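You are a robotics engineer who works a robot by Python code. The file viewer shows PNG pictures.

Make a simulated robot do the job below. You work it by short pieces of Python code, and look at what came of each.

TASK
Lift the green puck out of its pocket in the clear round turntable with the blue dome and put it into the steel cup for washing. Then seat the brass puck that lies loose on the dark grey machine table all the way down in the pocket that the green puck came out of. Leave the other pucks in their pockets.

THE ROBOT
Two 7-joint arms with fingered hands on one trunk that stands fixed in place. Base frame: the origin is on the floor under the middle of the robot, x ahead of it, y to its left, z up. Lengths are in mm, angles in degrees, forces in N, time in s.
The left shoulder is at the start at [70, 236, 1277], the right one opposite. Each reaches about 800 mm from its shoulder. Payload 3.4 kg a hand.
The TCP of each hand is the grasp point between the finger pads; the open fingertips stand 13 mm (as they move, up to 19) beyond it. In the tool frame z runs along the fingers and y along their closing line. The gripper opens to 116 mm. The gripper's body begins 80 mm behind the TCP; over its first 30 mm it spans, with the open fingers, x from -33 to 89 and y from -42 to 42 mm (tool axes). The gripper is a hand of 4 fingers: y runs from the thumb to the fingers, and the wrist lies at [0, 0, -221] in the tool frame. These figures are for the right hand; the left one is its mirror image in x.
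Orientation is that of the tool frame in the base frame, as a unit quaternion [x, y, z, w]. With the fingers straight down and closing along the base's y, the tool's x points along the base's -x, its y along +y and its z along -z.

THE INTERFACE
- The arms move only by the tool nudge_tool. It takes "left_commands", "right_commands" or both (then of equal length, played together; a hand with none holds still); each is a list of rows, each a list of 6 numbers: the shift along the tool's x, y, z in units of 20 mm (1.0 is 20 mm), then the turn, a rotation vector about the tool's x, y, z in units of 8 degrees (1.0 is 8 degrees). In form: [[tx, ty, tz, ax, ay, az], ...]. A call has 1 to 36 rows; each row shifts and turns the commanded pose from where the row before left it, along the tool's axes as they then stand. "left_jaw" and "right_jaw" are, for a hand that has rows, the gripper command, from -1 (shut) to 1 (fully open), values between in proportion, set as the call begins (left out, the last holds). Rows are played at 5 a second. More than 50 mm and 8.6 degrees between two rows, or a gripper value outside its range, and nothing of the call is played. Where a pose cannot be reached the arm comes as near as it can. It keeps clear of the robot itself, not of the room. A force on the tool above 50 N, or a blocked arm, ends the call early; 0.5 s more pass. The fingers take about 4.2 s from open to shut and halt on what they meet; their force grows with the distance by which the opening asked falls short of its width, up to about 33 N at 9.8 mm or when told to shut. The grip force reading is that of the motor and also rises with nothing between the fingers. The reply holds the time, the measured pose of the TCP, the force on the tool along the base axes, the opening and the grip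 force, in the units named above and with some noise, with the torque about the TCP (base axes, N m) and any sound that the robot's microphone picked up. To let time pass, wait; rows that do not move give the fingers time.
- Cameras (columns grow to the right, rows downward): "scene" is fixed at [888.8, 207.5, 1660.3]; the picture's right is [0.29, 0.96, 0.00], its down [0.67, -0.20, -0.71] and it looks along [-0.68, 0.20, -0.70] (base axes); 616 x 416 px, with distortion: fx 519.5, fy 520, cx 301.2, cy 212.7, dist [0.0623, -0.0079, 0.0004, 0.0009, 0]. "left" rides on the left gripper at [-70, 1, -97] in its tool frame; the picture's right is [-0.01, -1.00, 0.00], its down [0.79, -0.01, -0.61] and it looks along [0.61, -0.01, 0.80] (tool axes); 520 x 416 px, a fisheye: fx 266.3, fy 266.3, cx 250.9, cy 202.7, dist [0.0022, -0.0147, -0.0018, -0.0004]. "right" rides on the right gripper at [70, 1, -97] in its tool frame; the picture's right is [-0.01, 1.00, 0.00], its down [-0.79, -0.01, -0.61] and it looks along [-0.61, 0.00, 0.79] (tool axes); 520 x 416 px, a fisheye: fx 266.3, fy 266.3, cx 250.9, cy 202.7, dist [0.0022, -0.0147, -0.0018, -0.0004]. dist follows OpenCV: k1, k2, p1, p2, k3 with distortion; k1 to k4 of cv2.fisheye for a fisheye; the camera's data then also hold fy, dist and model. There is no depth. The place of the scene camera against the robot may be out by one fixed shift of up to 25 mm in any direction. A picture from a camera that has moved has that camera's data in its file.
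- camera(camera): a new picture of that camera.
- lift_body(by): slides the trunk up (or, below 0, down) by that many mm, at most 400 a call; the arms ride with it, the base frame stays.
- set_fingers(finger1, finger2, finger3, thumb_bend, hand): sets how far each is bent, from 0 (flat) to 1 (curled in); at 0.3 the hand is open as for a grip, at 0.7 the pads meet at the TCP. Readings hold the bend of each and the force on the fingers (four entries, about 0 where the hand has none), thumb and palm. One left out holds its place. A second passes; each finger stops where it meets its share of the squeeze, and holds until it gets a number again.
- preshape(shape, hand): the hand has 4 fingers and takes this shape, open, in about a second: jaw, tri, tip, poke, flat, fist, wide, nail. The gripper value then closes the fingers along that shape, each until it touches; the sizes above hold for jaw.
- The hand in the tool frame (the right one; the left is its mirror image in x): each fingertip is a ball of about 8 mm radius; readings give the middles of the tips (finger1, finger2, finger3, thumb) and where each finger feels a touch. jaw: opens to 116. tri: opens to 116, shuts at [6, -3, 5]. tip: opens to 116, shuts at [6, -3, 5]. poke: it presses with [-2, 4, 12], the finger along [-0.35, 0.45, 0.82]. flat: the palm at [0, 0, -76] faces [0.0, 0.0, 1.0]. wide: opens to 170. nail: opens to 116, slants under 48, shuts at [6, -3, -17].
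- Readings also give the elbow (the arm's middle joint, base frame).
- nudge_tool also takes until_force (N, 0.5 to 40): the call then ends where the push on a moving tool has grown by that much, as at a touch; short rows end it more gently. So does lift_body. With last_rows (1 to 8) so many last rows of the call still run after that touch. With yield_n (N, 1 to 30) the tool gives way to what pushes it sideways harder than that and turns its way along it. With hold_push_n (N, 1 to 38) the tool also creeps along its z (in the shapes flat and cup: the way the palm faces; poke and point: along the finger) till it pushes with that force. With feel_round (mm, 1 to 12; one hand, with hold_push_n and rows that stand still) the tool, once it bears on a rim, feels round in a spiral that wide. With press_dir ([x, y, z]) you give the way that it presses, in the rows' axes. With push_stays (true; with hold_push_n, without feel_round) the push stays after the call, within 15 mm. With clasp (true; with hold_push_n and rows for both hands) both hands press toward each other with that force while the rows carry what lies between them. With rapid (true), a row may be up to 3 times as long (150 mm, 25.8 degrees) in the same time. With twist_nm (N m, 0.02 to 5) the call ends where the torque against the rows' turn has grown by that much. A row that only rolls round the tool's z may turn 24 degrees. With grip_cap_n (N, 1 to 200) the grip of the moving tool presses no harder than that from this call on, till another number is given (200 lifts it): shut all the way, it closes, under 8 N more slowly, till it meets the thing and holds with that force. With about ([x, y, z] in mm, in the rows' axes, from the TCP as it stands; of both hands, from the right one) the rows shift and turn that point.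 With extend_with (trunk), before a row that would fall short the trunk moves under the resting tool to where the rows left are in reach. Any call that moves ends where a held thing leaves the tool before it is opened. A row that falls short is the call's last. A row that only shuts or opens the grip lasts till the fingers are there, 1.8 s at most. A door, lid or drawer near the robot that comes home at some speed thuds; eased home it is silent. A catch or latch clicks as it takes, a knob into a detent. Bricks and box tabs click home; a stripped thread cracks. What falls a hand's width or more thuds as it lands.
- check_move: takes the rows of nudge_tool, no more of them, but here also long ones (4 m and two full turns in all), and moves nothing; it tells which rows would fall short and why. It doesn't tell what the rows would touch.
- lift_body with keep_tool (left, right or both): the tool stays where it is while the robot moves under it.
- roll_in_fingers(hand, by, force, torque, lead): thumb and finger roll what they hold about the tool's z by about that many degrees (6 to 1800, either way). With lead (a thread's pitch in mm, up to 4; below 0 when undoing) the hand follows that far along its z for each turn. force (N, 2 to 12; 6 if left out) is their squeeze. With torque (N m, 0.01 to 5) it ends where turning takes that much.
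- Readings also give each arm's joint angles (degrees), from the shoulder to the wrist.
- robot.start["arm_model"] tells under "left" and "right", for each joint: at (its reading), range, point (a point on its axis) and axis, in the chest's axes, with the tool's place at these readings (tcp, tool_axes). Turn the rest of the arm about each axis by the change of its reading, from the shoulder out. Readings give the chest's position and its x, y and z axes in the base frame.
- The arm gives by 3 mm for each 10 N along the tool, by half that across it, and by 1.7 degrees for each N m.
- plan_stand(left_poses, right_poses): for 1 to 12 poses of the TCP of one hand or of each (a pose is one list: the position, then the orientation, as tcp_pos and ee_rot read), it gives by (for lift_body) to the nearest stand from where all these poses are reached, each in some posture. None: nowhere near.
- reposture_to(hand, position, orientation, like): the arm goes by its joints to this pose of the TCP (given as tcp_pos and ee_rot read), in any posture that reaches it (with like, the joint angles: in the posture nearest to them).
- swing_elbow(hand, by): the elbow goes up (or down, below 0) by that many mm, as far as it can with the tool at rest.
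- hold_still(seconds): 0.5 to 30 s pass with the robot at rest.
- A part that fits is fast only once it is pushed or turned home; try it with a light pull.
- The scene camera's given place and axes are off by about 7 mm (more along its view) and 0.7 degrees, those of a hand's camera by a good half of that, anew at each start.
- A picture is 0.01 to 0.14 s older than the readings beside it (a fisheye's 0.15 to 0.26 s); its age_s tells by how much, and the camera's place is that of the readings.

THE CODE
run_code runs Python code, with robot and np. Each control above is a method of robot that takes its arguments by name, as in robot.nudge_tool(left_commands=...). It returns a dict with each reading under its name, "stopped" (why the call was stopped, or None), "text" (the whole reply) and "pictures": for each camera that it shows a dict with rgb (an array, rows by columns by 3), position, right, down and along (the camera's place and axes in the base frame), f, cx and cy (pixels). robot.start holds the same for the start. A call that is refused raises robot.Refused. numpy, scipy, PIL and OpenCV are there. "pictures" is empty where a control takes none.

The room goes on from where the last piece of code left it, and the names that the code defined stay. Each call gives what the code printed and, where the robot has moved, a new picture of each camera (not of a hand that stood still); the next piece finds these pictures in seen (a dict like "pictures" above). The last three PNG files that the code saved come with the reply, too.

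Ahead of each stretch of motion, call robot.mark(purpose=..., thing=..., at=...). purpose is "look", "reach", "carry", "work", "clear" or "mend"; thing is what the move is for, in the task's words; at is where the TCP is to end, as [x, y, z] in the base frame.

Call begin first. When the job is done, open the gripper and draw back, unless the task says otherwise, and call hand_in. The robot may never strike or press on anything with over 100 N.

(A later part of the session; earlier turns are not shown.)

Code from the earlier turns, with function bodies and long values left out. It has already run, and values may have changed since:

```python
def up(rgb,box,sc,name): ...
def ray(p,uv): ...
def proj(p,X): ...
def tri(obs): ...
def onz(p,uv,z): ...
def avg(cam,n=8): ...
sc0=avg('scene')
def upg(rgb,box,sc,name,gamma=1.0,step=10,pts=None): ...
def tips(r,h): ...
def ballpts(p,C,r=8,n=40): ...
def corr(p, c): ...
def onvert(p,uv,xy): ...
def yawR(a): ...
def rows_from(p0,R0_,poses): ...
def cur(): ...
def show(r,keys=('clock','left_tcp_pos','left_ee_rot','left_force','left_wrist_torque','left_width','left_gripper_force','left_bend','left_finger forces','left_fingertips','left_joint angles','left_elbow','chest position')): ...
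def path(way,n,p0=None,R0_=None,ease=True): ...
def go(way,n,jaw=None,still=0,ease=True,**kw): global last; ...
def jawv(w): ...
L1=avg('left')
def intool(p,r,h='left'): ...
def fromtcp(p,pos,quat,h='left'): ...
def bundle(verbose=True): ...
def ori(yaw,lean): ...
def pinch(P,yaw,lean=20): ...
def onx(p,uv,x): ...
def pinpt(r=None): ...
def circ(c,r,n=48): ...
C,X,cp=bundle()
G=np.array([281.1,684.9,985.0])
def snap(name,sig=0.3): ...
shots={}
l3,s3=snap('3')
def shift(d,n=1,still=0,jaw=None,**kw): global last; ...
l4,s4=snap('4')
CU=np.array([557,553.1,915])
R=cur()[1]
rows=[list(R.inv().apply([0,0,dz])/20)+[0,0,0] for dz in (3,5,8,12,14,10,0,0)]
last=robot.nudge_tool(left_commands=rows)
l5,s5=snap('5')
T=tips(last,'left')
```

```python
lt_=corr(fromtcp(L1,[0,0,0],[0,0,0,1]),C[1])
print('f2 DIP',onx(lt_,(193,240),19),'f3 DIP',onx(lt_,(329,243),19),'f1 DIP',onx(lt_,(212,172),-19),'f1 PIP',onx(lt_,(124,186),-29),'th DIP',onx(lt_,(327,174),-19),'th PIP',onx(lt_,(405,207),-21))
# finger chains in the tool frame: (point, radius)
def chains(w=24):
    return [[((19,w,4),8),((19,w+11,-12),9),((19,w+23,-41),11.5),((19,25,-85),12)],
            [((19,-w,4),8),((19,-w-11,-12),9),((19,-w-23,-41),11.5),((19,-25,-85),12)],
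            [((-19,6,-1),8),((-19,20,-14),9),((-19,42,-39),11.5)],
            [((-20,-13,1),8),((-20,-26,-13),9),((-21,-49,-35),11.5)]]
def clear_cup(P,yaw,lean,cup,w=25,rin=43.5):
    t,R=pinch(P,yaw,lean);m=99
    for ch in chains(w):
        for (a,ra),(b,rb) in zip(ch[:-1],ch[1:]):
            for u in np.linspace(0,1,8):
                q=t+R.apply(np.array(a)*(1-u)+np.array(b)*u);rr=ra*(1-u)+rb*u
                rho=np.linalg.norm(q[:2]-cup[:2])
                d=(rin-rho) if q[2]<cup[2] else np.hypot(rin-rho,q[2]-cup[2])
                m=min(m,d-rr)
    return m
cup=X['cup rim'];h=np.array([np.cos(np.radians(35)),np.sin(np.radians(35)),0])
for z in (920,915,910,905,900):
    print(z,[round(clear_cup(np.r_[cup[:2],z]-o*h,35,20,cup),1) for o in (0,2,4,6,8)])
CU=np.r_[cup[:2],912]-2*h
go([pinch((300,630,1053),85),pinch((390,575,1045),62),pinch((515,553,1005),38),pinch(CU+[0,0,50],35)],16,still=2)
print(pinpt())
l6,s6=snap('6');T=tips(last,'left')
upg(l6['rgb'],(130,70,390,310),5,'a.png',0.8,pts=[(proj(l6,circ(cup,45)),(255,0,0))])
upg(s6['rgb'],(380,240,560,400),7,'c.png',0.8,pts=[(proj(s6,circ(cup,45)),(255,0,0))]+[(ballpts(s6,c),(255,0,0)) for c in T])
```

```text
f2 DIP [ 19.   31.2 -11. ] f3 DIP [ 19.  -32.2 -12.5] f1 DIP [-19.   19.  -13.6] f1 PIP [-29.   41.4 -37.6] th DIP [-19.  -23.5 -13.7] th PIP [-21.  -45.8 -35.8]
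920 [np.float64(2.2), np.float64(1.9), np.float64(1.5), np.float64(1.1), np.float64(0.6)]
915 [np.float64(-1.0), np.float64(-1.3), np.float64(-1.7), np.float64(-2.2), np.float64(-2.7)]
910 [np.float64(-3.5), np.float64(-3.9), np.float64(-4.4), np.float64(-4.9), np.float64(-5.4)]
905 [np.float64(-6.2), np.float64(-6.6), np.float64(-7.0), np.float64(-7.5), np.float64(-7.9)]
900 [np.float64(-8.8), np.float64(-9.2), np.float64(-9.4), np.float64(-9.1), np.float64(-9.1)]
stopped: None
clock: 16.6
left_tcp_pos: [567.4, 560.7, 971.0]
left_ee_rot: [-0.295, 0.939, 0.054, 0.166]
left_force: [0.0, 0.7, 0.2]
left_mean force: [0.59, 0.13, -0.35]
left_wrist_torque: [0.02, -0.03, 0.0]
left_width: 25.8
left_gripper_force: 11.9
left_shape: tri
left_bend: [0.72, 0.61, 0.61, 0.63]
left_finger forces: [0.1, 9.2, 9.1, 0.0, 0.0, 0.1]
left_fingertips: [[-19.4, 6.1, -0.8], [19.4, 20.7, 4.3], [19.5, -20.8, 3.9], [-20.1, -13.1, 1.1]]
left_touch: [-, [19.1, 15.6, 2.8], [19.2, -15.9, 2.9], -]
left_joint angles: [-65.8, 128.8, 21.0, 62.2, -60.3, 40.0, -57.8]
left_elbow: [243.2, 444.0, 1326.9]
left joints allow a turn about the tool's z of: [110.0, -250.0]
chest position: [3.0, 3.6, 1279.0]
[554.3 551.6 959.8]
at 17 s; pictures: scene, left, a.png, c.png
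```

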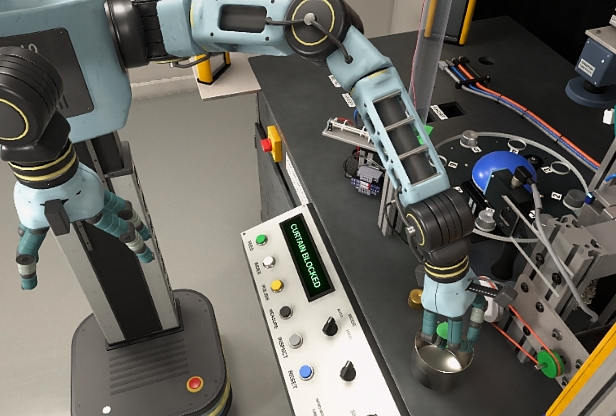

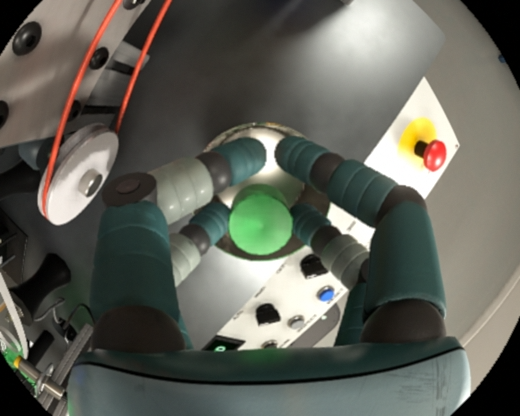

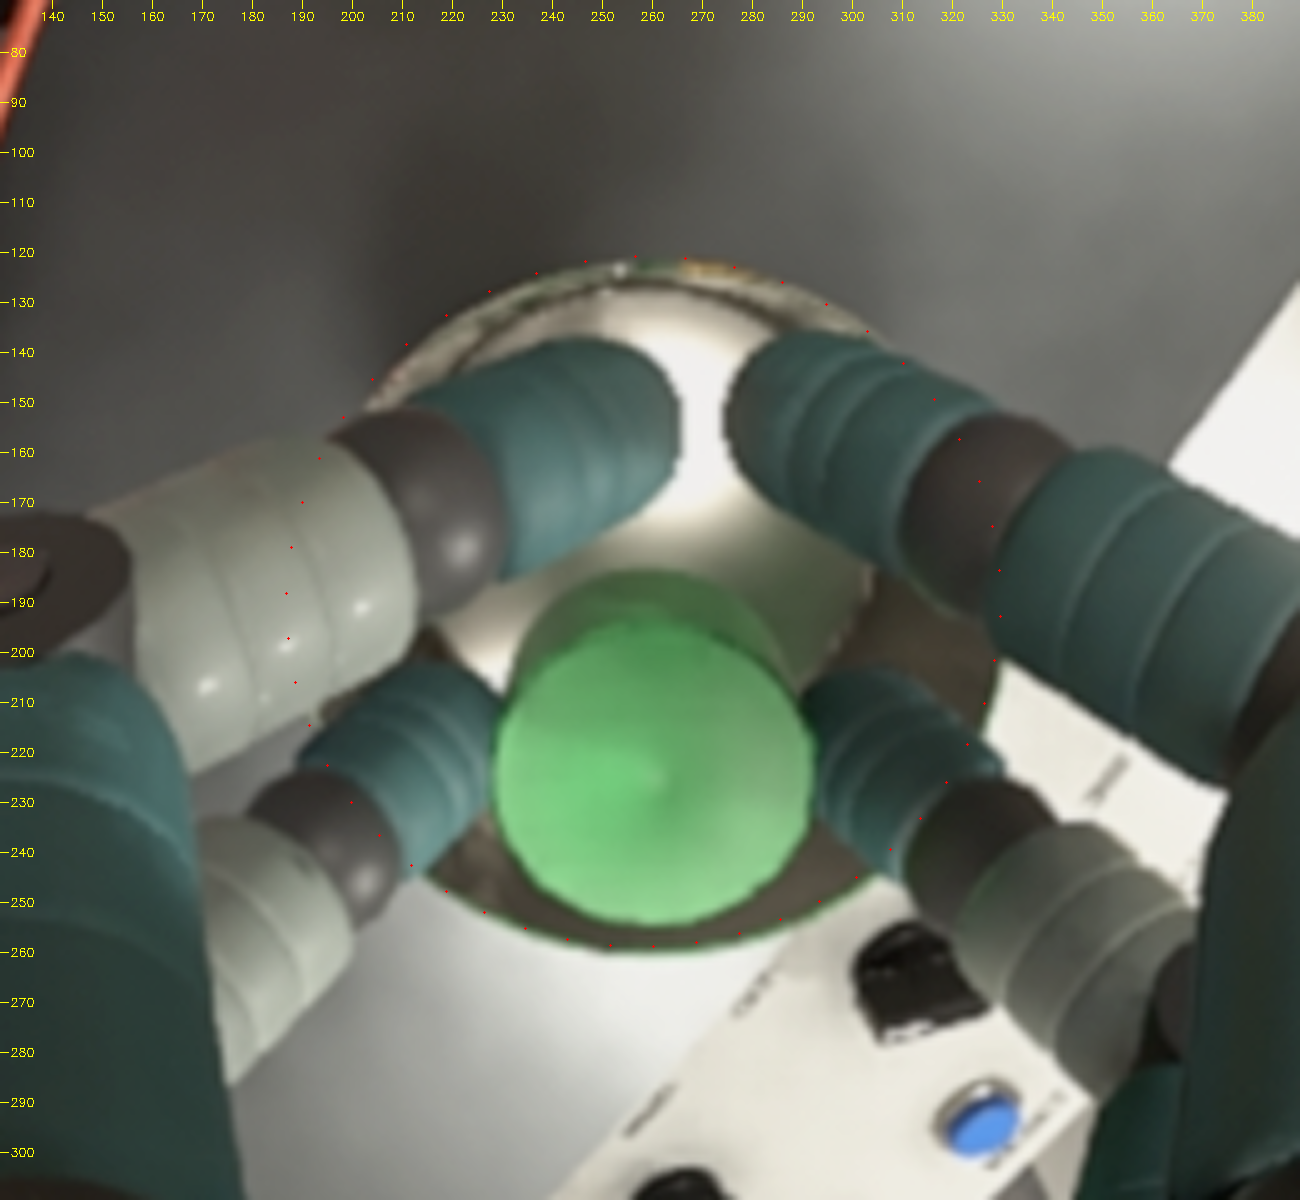

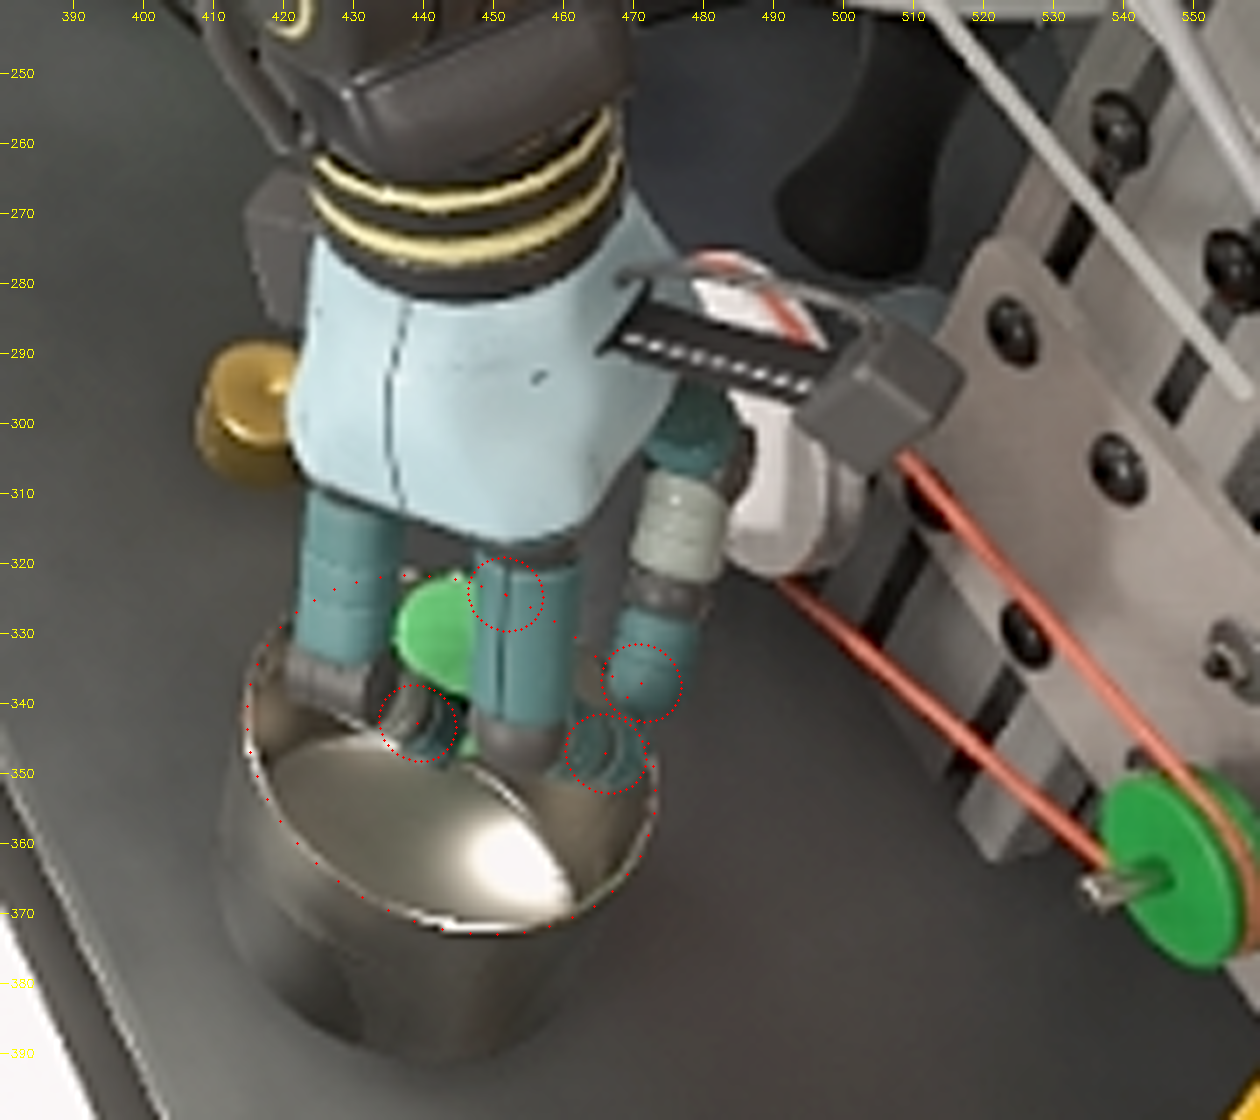

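```python
CU=np.r_[cup[:2],918.5]-2.5*h
B=np.array([429.2,578.5,873.3])
poses=[pinch(CU,35),pinch(CU+[0,0,35],35),pinch((490,565,960),38),pinch(B+[0,0,40],40),pinch(B,40),pinch(B+[0,0,100],45),pinch((370,585,1045),62),pinch((300,630,1053),85),pinch(G+[0,0,40],90),pinch(G,90)]
ck=robot.check_move(left_commands=rows_from(*cur(),poses))['text'];print(ck)
if 'every row' in ck:
    robot.mark(purpose='carry',thing='green puck',at=pinch(CU,35)[0].round(1).tolist())
    go([pinch(CU,35)],7,still=1,until_force=2.5);print(pinpt())
    l7,s7=snap('7');T=tips(last,'left')
    upg(l7['rgb'],(130,70,390,310),5,'a.png',0.8,pts=[(proj(l7,circ(cup,45)),(255,0,0))])
```

```text
left hand would fall short: row 1 (row 1: joint 1 at its end (1 is at the shoulder); short by 26.0 mm and 0.0 degrees; another posture of the arm reaches the last pose; with extend_with the robot looks for a place from which the rows are in reach)
left fingertips at the last pose, as now bent (base frame): [[275.0, 719.0, 1004.0], [260.0, 685.0, 987.0], [302.0, 685.0, 987.0], [294.0, 720.0, 1002.0]]
at 17 s; pictures: scene
```

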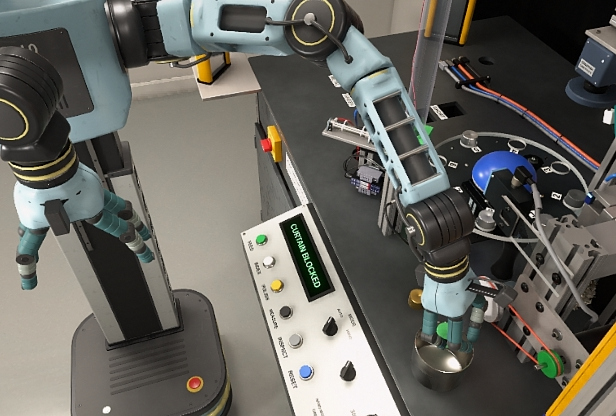

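```python
robot.mark(purpose='carry',thing='green puck',at=pinch(CU,35)[0].round(1).tolist())
last=robot.lift_body(by=-41,until_force=2.5);show(last);print(pinpt())
l7,s7=snap('7');T=tips(last,'left')
upg(l7['rgb'],(130,70,390,310),5,'a.png',0.8,pts=[(proj(l7,circ(cup,45)),(255,0,0))])
upg(s7['rgb'],(380,240,560,400),7,'c.png',0.8,pts=[(proj(s7,circ(cup,45)),(255,0,0))]+[(ballpts(s7,c),(255,0,0)) for c in T])
```

```text
stopped: None
clock: 20.1
left_tcp_pos: [567.7, 562.0, 929.7]
left_ee_rot: [-0.295, 0.939, 0.054, 0.166]
left_force: [0.8, -0.5, 1.2]
left_wrist_torque: [-0.04, 0.0, 0.02]
left_width: 25.8
left_gripper_force: 11.5
left_shape: tri
left_bend: [0.72, 0.61, 0.61, 0.63]
left_finger forces: [0.0, 9.5, 9.2, 0.0, 0.1, 0.1]
left_fingertips: [[-19.4, 6.1, -0.8], [19.4, 20.7, 4.3], [19.5, -20.8, 3.9], [-19.7, -12.1, 0.4]]
left_touch: [-, [19.4, 16.3, 3.4], [18.9, -16.1, 2.8], -]
left_joint angles: [-65.5, 128.9, 20.6, 62.3, -60.0, 39.9, -57.9]
left_elbow: [243.1, 443.0, 1287.3]
chest position: [3.9, 2.7, 1235.6]
[554.6 552.9 918.5]
at 20 s; pictures: scene, right, left, a.png, c.png
```

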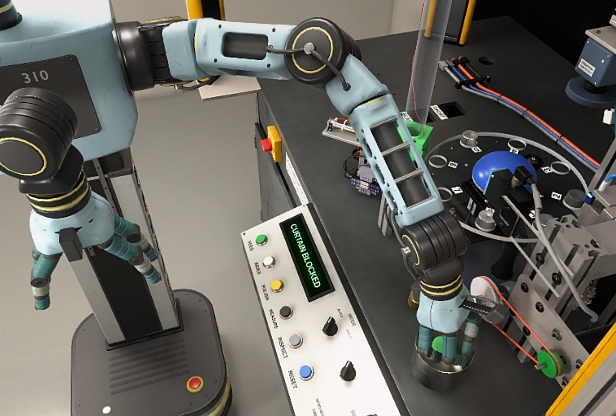

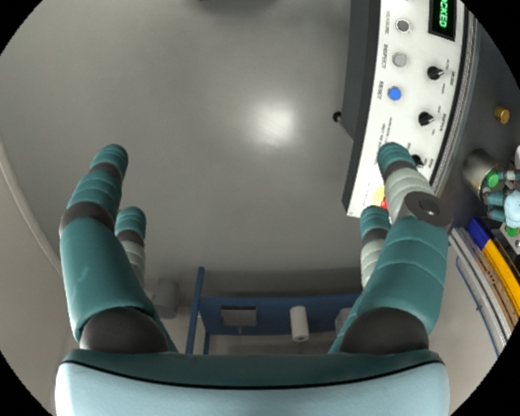

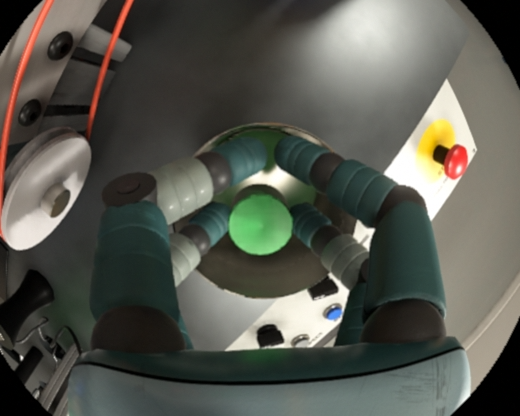

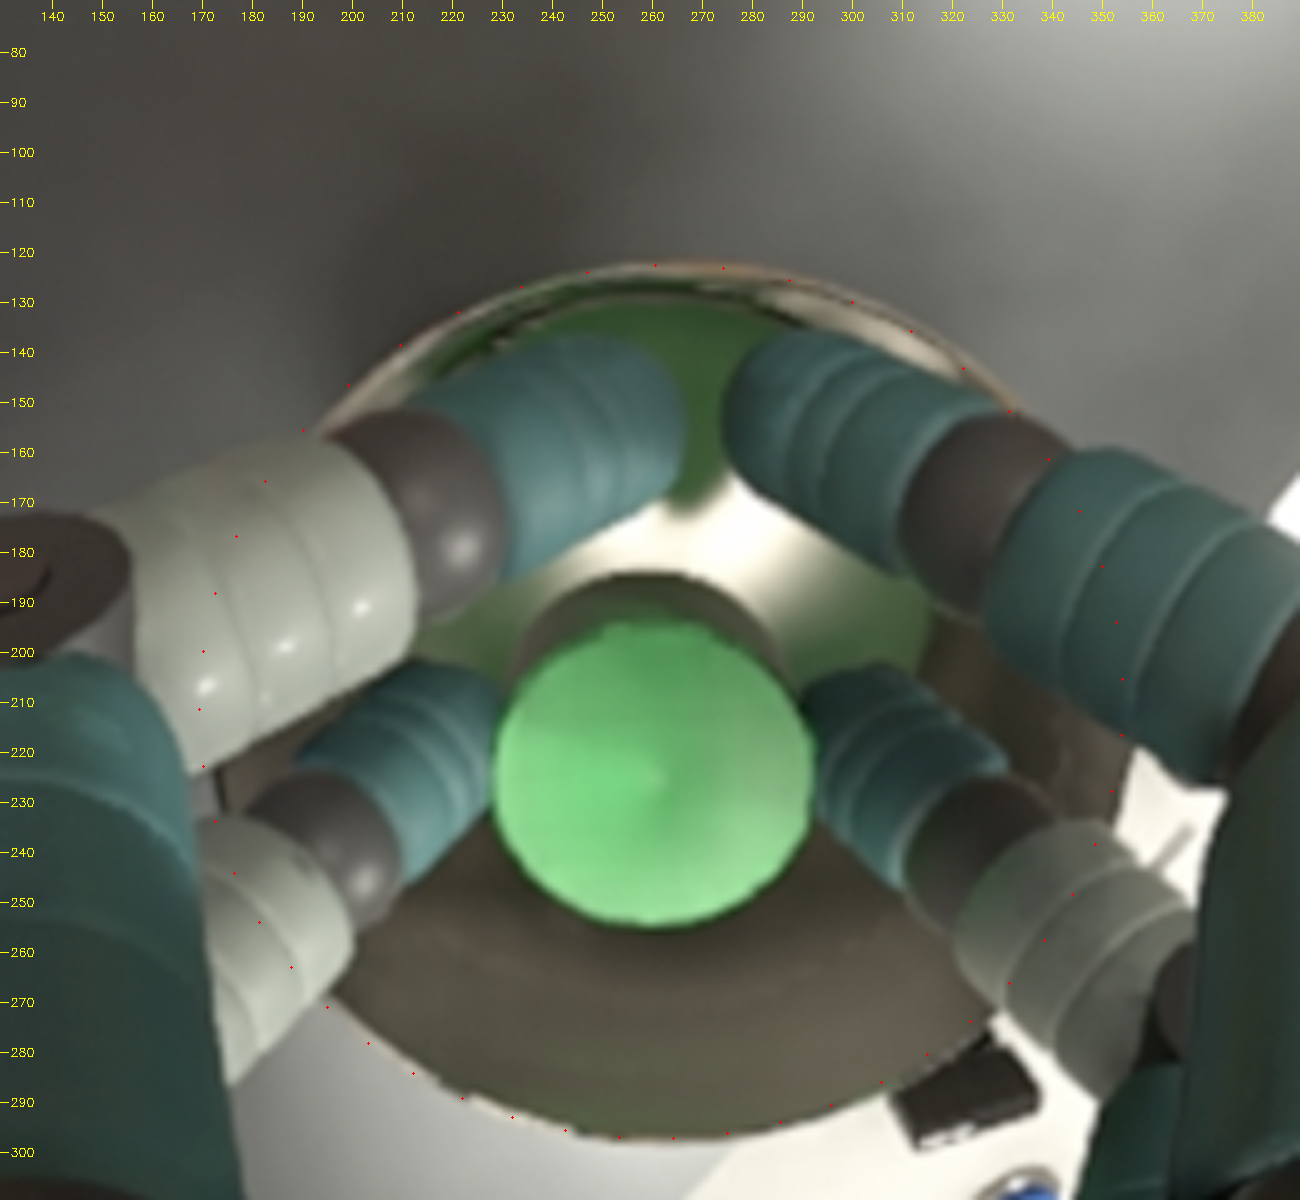

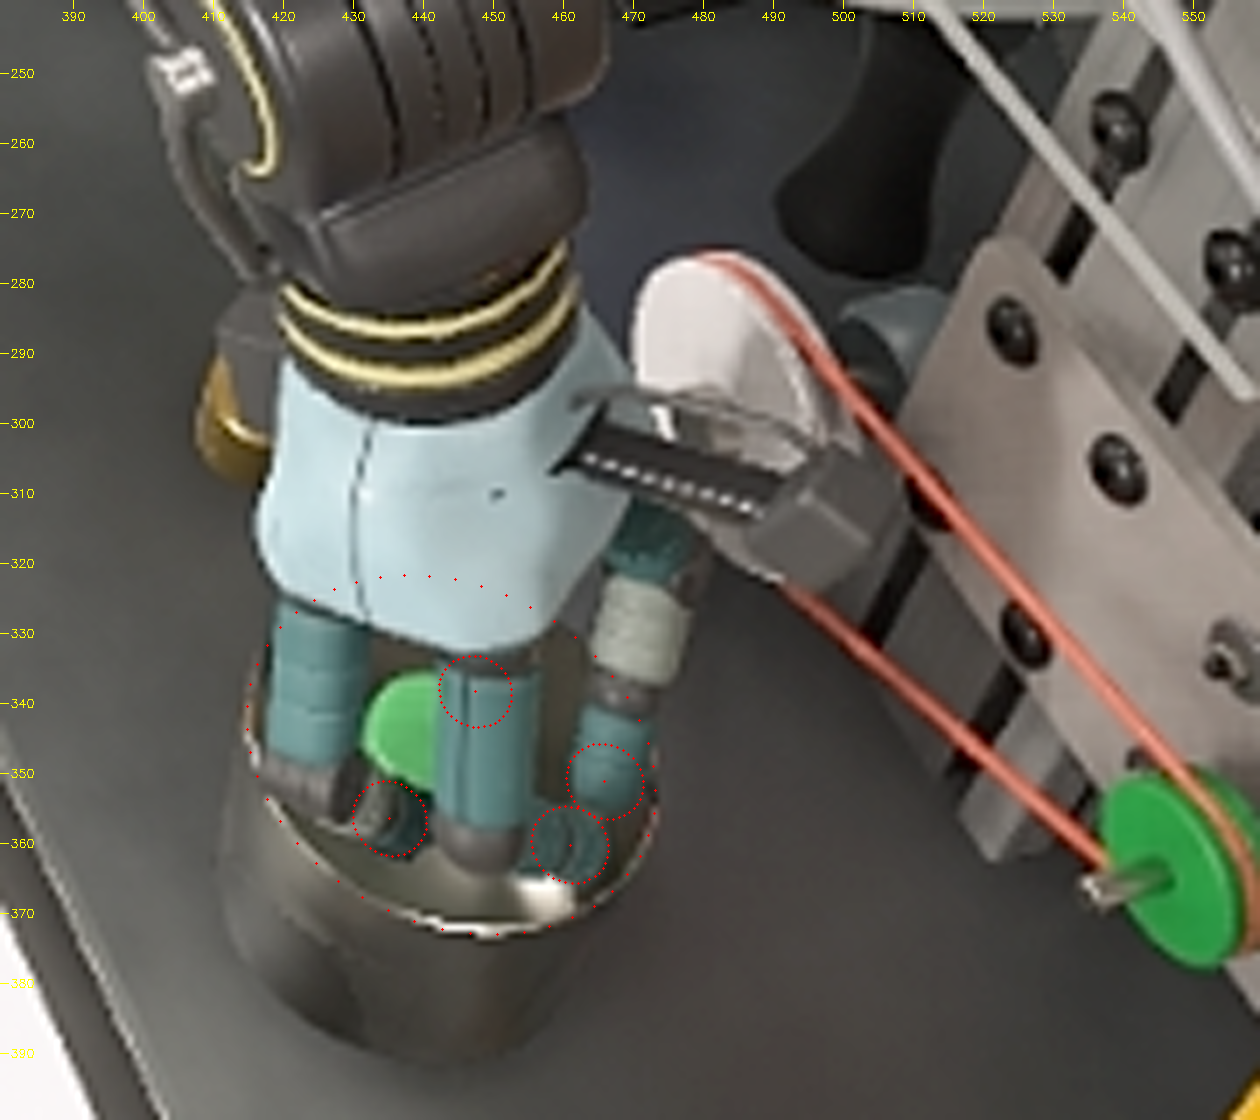

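```python
robot.mark(purpose='clear',thing='green puck',at=pinch(CU+[0,0,40],35)[0].round(1).tolist())
last=robot.set_fingers(finger2=0.575,finger3=0.575,hand='left');show(last);print(pinpt())
l8,s8=snap('8')
upg(l8['rgb'],(130,70,390,310),5,'a.png',0.8,pts=[(proj(l8,circ(cup,45)),(255,0,0))])
way=[pinch(CU+[0,0,32],35),pinch((495,563,962),38),pinch(B+[8,-2,62],40),pinch(B+[0,0,36],40)]
poses=path(way,14)+[pinch(B,40),pinch(B+[0,0,100],45),pinch((370,585,1045),62),pinch((300,630,1053),85),pinch(G+[0,0,40],90),pinch(G,90)]
print(robot.check_move(left_commands=rows_from(*cur(),poses))['text'])
```

```text
stopped: None
clock: 21.4
left_tcp_pos: [567.0, 560.6, 930.4]
left_ee_rot: [-0.295, 0.939, 0.054, 0.166]
left_force: [0.5, -0.3, 3.2]
left_mean force: [0.23, -0.61, 1.22]
left_wrist_torque: [-0.01, 0.09, 0.02]
left_width: 4.7
left_gripper_force: 2.7
left_shape: fingers
left_bend: [0.72, 0.57, 0.58, 0.63]
left_finger forces: [0.1, 2.8, 1.7, 0.1, 0.0, 0.0]
left_fingertips: [[-19.4, 6.1, -0.8], [18.7, 27.0, 3.1], [19.5, -25.5, 4.4], [-19.0, -13.0, 2.1]]
left_touch: [-, [20.2, 40.3, -5.6], [22.5, -39.6, -6.7], -]
left_joint angles: [-65.5, 129.0, 20.6, 62.3, -59.9, 40.0, -57.9]
left_elbow: [243.1, 443.0, 1287.3]
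chest position: [2.6, 2.1, 1236.8]
[553.9 551.5 919.2]
every row is in reach
left fingertips at the last pose, as now bent (base frame): [[276.0, 720.0, 1004.0], [255.0, 685.0, 987.0], [308.0, 685.0, 986.0], [295.0, 721.0, 1001.0]]
at 21 s; pictures: scene, left, a.png
```

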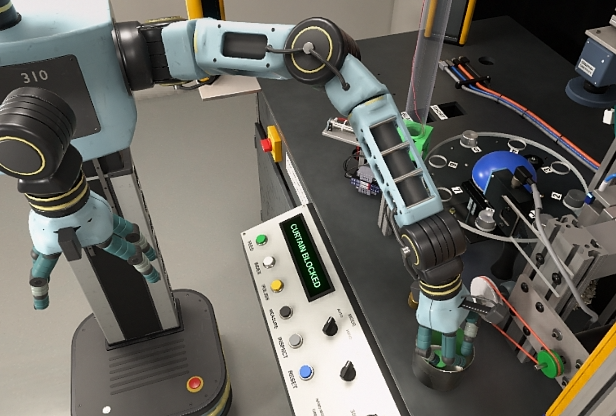

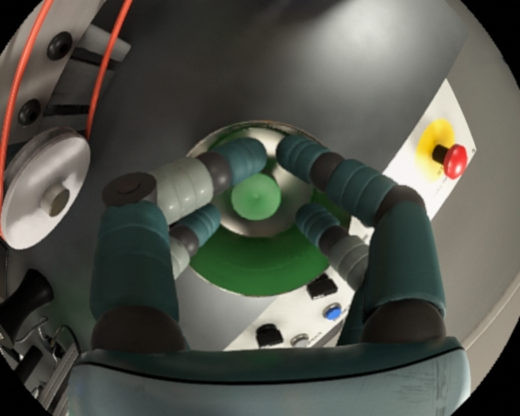

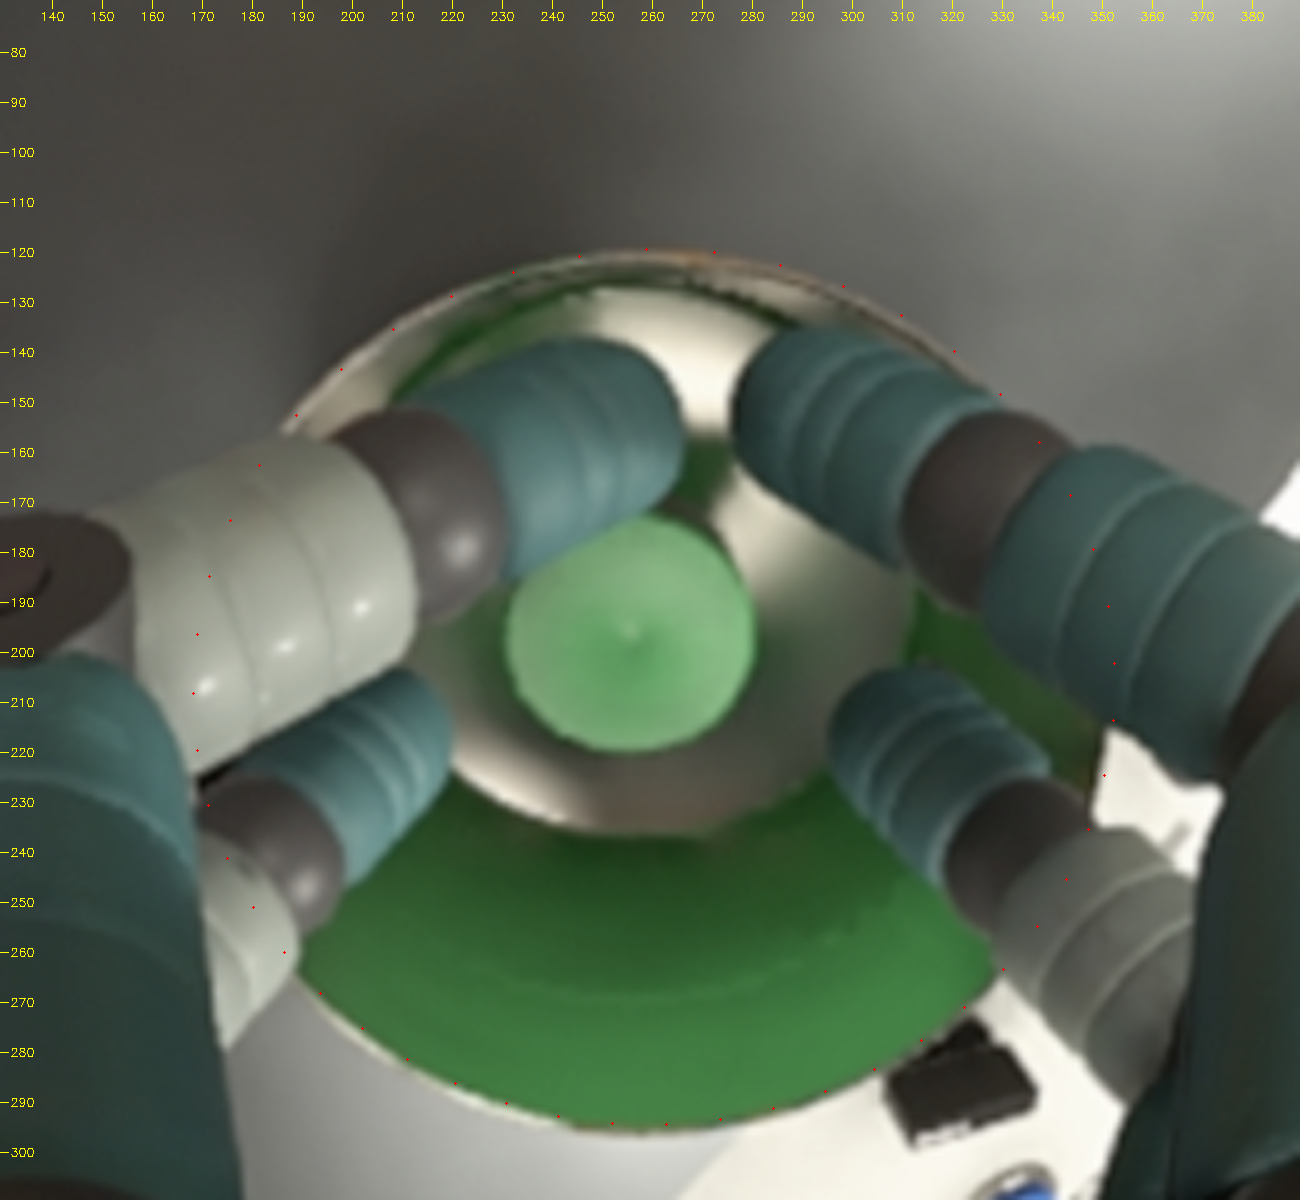

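```python
robot.mark(purpose='clear',thing='green puck',at=pinch(CU+[0,0,30],35)[0].round(1).tolist())
R=cur()[1]
last=robot.nudge_tool(left_commands=[list(R.inv().apply([0,0,dz])/20)+[0,0,0] for dz in (5,11,15)]);show(last);print(pinpt())
if max(last['left_finger forces'])<0.7 and last['stopped'] is None:
    robot.mark(purpose='reach',thing='brass puck',at=pinch(B,40)[0].round(1).tolist())
    go([pinch((495,563,962),38),pinch(B+[8,-2,66],40),pinch(B+[0,0,36],40)],11,jaw=jawv(50),still=3);print(pinpt())
    l9,s9=snap('9');T=tips(last,'left')
    upg(l9['rgb'],(160,120,360,270),7,'a.png',0.8,pts=[(proj(l9,circ(X['brass'],16)),(255,0,0)),(proj(l9,circ(X['brass']-[0,0,22],16)),(0,255,255))])
    upg(s9['rgb'],(370,230,520,400),7,'c.png',0.8,pts=[(proj(s9,circ(cup,45)),(255,0,0)),(proj(s9,circ(X['brass'],16)),(255,0,0)),(proj(s9,circ(X['brass']-[0,0,22],16)),(0,255,255))]+[(ballpts(s9,c),(255,0,0)) for c in T])
```

```text
stopped: stopped in row 3 (left hand): the held thing left the tool; the commanded pose is now the measured one
clock: 22.4
left_tcp_pos: [567.2, 561.4, 959.2]
left_ee_rot: [-0.294, 0.94, 0.053, 0.165]
left_force: [0.2, 0.0, 0.0]
left_wrist_torque: [-0.05, -0.01, 0.0]
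left_width: 4.8
left_gripper_force: 0.1
left_shape: fingers
left_bend: [0.72, 0.57, 0.57, 0.63]
left_finger forces: [0.1, 0.0, 0.0, 0.0, 0.0, 0.0]
left_fingertips: [[-19.4, 6.1, -0.8], [19.1, 27.0, 4.9], [18.8, -26.5, 4.0], [-19.0, -13.0, 2.1]]
left_joint angles: [-59.8, 128.2, 19.0, 64.6, -61.1, 43.0, -57.6]
left_elbow: [233.3, 444.9, 1301.5]
left joints allow a turn about the tool's z of: [110.0, -250.0]
chest position: [2.5, 2.5, 1236.8]
stopped in row 3 (left hand): the held thing left the tool; the commanded pose is now the measured one
[554.1 552.3 948.1]
at 22 s; pictures: scene, left
```

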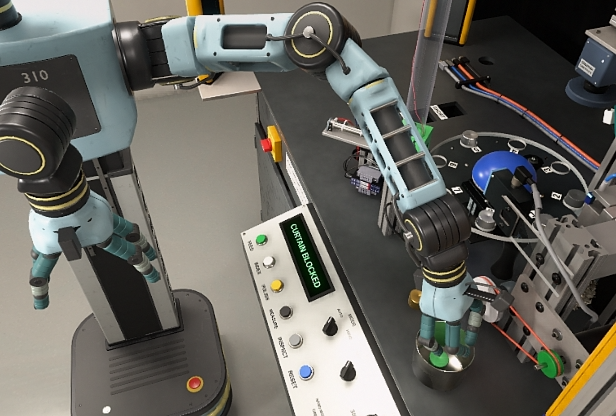

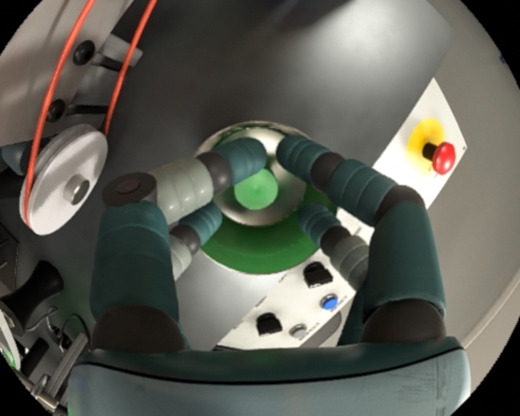

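```python
robot.mark(purpose='reach',thing='brass puck',at=pinch(B,40)[0].round(1).tolist())
go([pinch((495,563,960),38),pinch(B+[10,-2,68],40),pinch(B+[0,0,36],40)],11,jaw=jawv(50),still=3);print(pinpt())
l9,s9=snap('9');T=tips(last,'left')
upg(l9['rgb'],(160,120,360,270),7,'a.png',0.8,pts=[(proj(l9,circ(X['brass'],16)),(255,0,0)),(proj(l9,circ(X['brass']-[0,0,22],16)),(0,255,255))])
upg(s9['rgb'],(370,230,520,400),7,'c.png',0.8,pts=[(proj(s9,circ(cup,45)),(255,0,0)),(proj(s9,circ(X['brass'],16)),(255,0,0)),(proj(s9,circ(X['brass']-[0,0,22],16)),(0,255,255))]+[(ballpts(s9,c),(255,0,0)) for c in T])
upg(sc0['rgb'],(395,275,440,320),18,'b.png',0.8,pts=[(proj(s9,circ(X['brass'],16)),(255,0,0)),(proj(s9,circ(X['brass']-[0,0,22],16)),(0,255,255))])
```

```text
stopped: None
clock: 25.6
left_tcp_pos: [441.4, 587.8, 920.9]
left_ee_rot: [-0.338, 0.925, 0.06, 0.164]
left_force: [0.1, -0.5, 0.8]
left_mean force: [-0.18, 0.03, -0.21]
left_wrist_torque: [0.01, 0.04, 0.01]
left_width: 49.3
left_gripper_force: 0.1
left_shape: tri
left_bend: [0.53, 0.53, 0.53, 0.53]
left_finger forces: [0.1, 0.0, 0.0, 0.1, 0.0, 0.1]
left_fingertips: [[-18.2, 32.6, 4.5], [19.1, 33.2, 4.8], [19.3, -32.6, 5.3], [-18.9, -32.6, 5.3]]
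left_joint angles: [-27.9, 114.5, -13.4, 91.3, -83.1, 34.1, -39.8]
left_elbow: [145.7, 487.8, 1316.4]
left joints allow a turn about the tool's z of: [130.0, -280.0]
chest position: [3.8, 2.7, 1237.3]
[429.2 577.5 909.7]
at 26 s; pictures: scene, left, a.png, c.png, b.png
```

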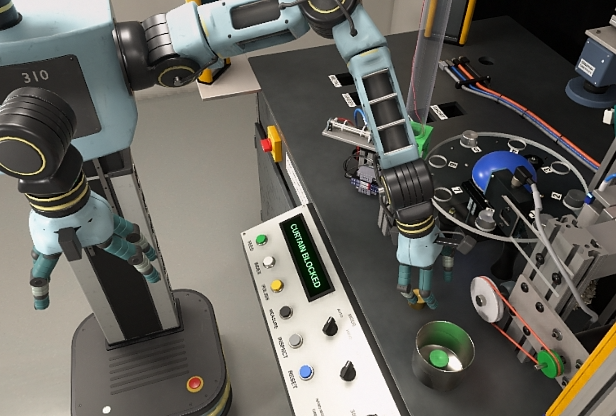

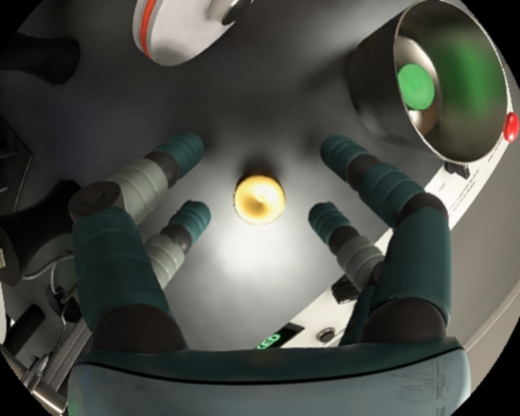

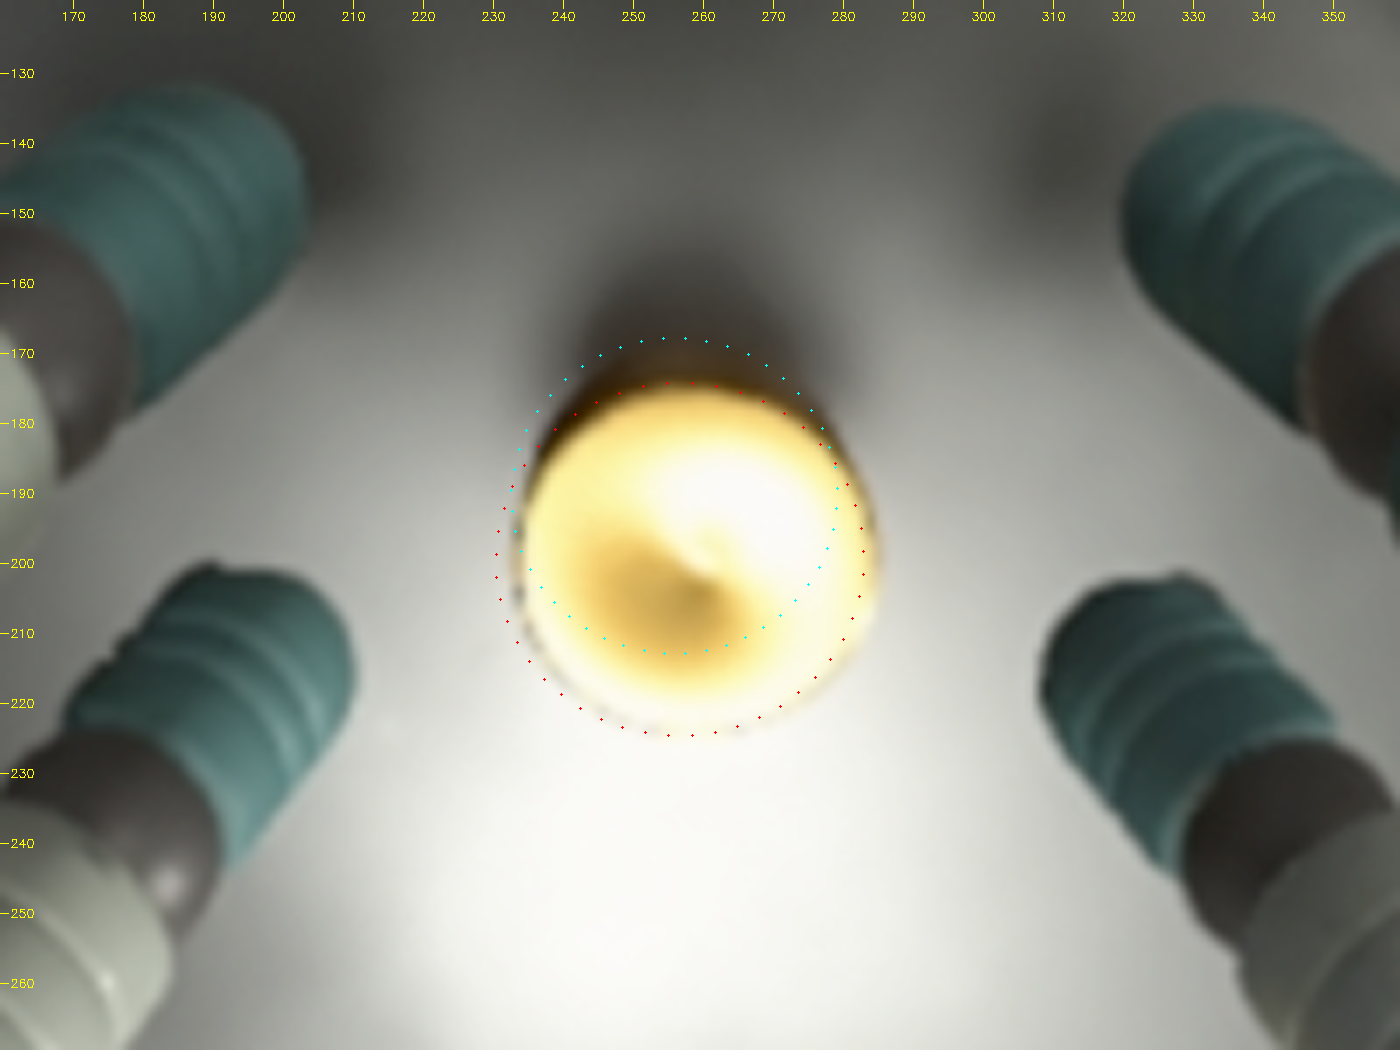

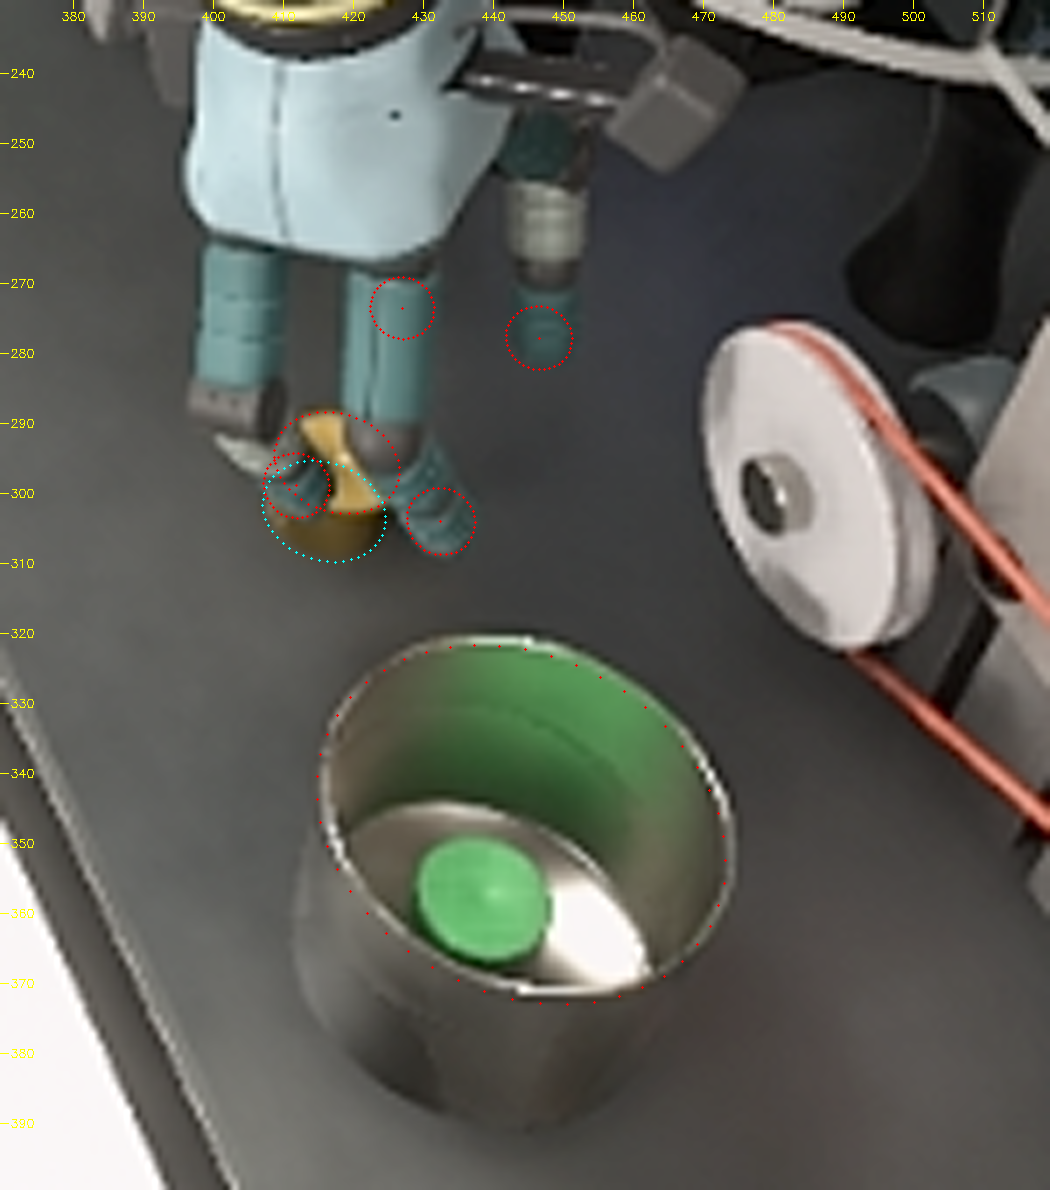

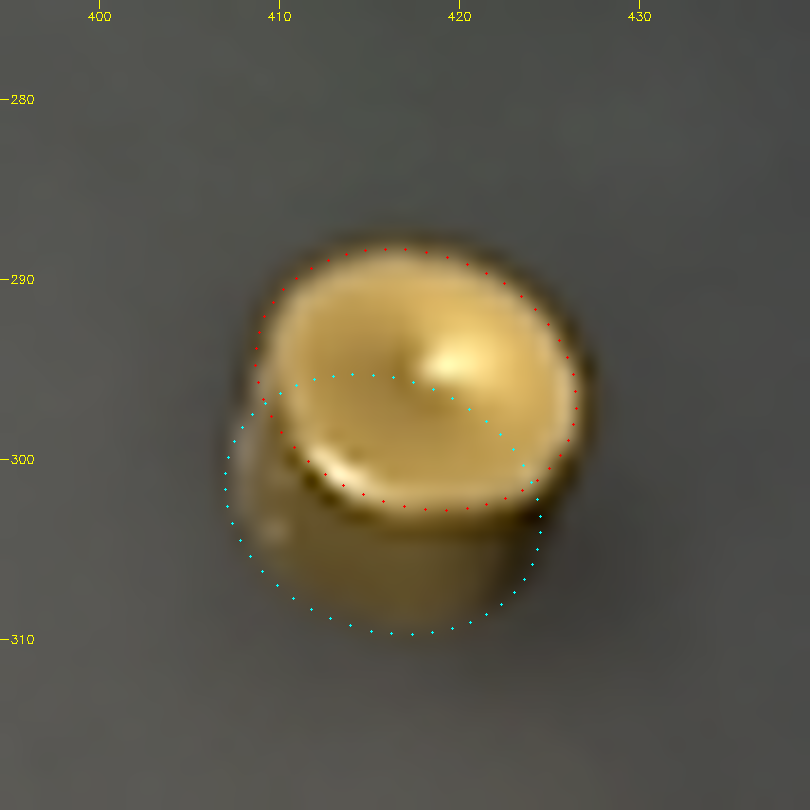

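```python
bt=onz(l9,(259,199.9),880.0);print(bt)
B=np.r_[bt[:2],873.8]
robot.mark(purpose='reach',thing='brass puck',at=pinch(B,40)[0].round(1).tolist())
go([pinch(B,40)],7,jaw=jawv(43),still=2,until_force=4);print(pinpt())
l10,s10=snap('10');T=tips(last,'left')
upg(l10['rgb'],(160,120,360,270),7,'a.png',1,pts=[(proj(l10,circ(bt,16)),(255,0,0)),(proj(l10,circ(bt-[0,0,22],16)),(0,255,255))]+[(ballpts(l10,c),(255,0,0)) for c in T])
```

```text
[430.1 577.4 880. ]
stopped: None
clock: 27.8
left_tcp_pos: [442.8, 587.6, 885.7]
left_ee_rot: [-0.338, 0.925, 0.06, 0.164]
left_force: [0.1, 1.0, 0.0]
left_mean force: [0.12, -0.21, 0.24]
left_wrist_torque: [0.02, 0.03, 0.0]
left_width: 43.4
left_gripper_force: 0.1
left_shape: tri
left_bend: [0.55, 0.56, 0.56, 0.55]
left_finger forces: [0.0, 0.0, 0.0, 0.0, 0.0, 0.2]
left_fingertips: [[-19.2, 28.8, 3.4], [18.4, 28.8, 4.2], [19.5, -28.9, 3.8], [-18.8, -28.8, 3.2]]
left_joint angles: [-40.3, 113.2, -5.7, 88.0, -85.7, 30.5, -37.2]
left_elbow: [161.2, 488.0, 1298.3]
left joints allow a turn about the tool's z of: [130.0, -290.0]
chest position: [3.8, 2.6, 1237.3]
[430.6 577.3 874.5]
at 28 s; pictures: scene, left, a.png
```

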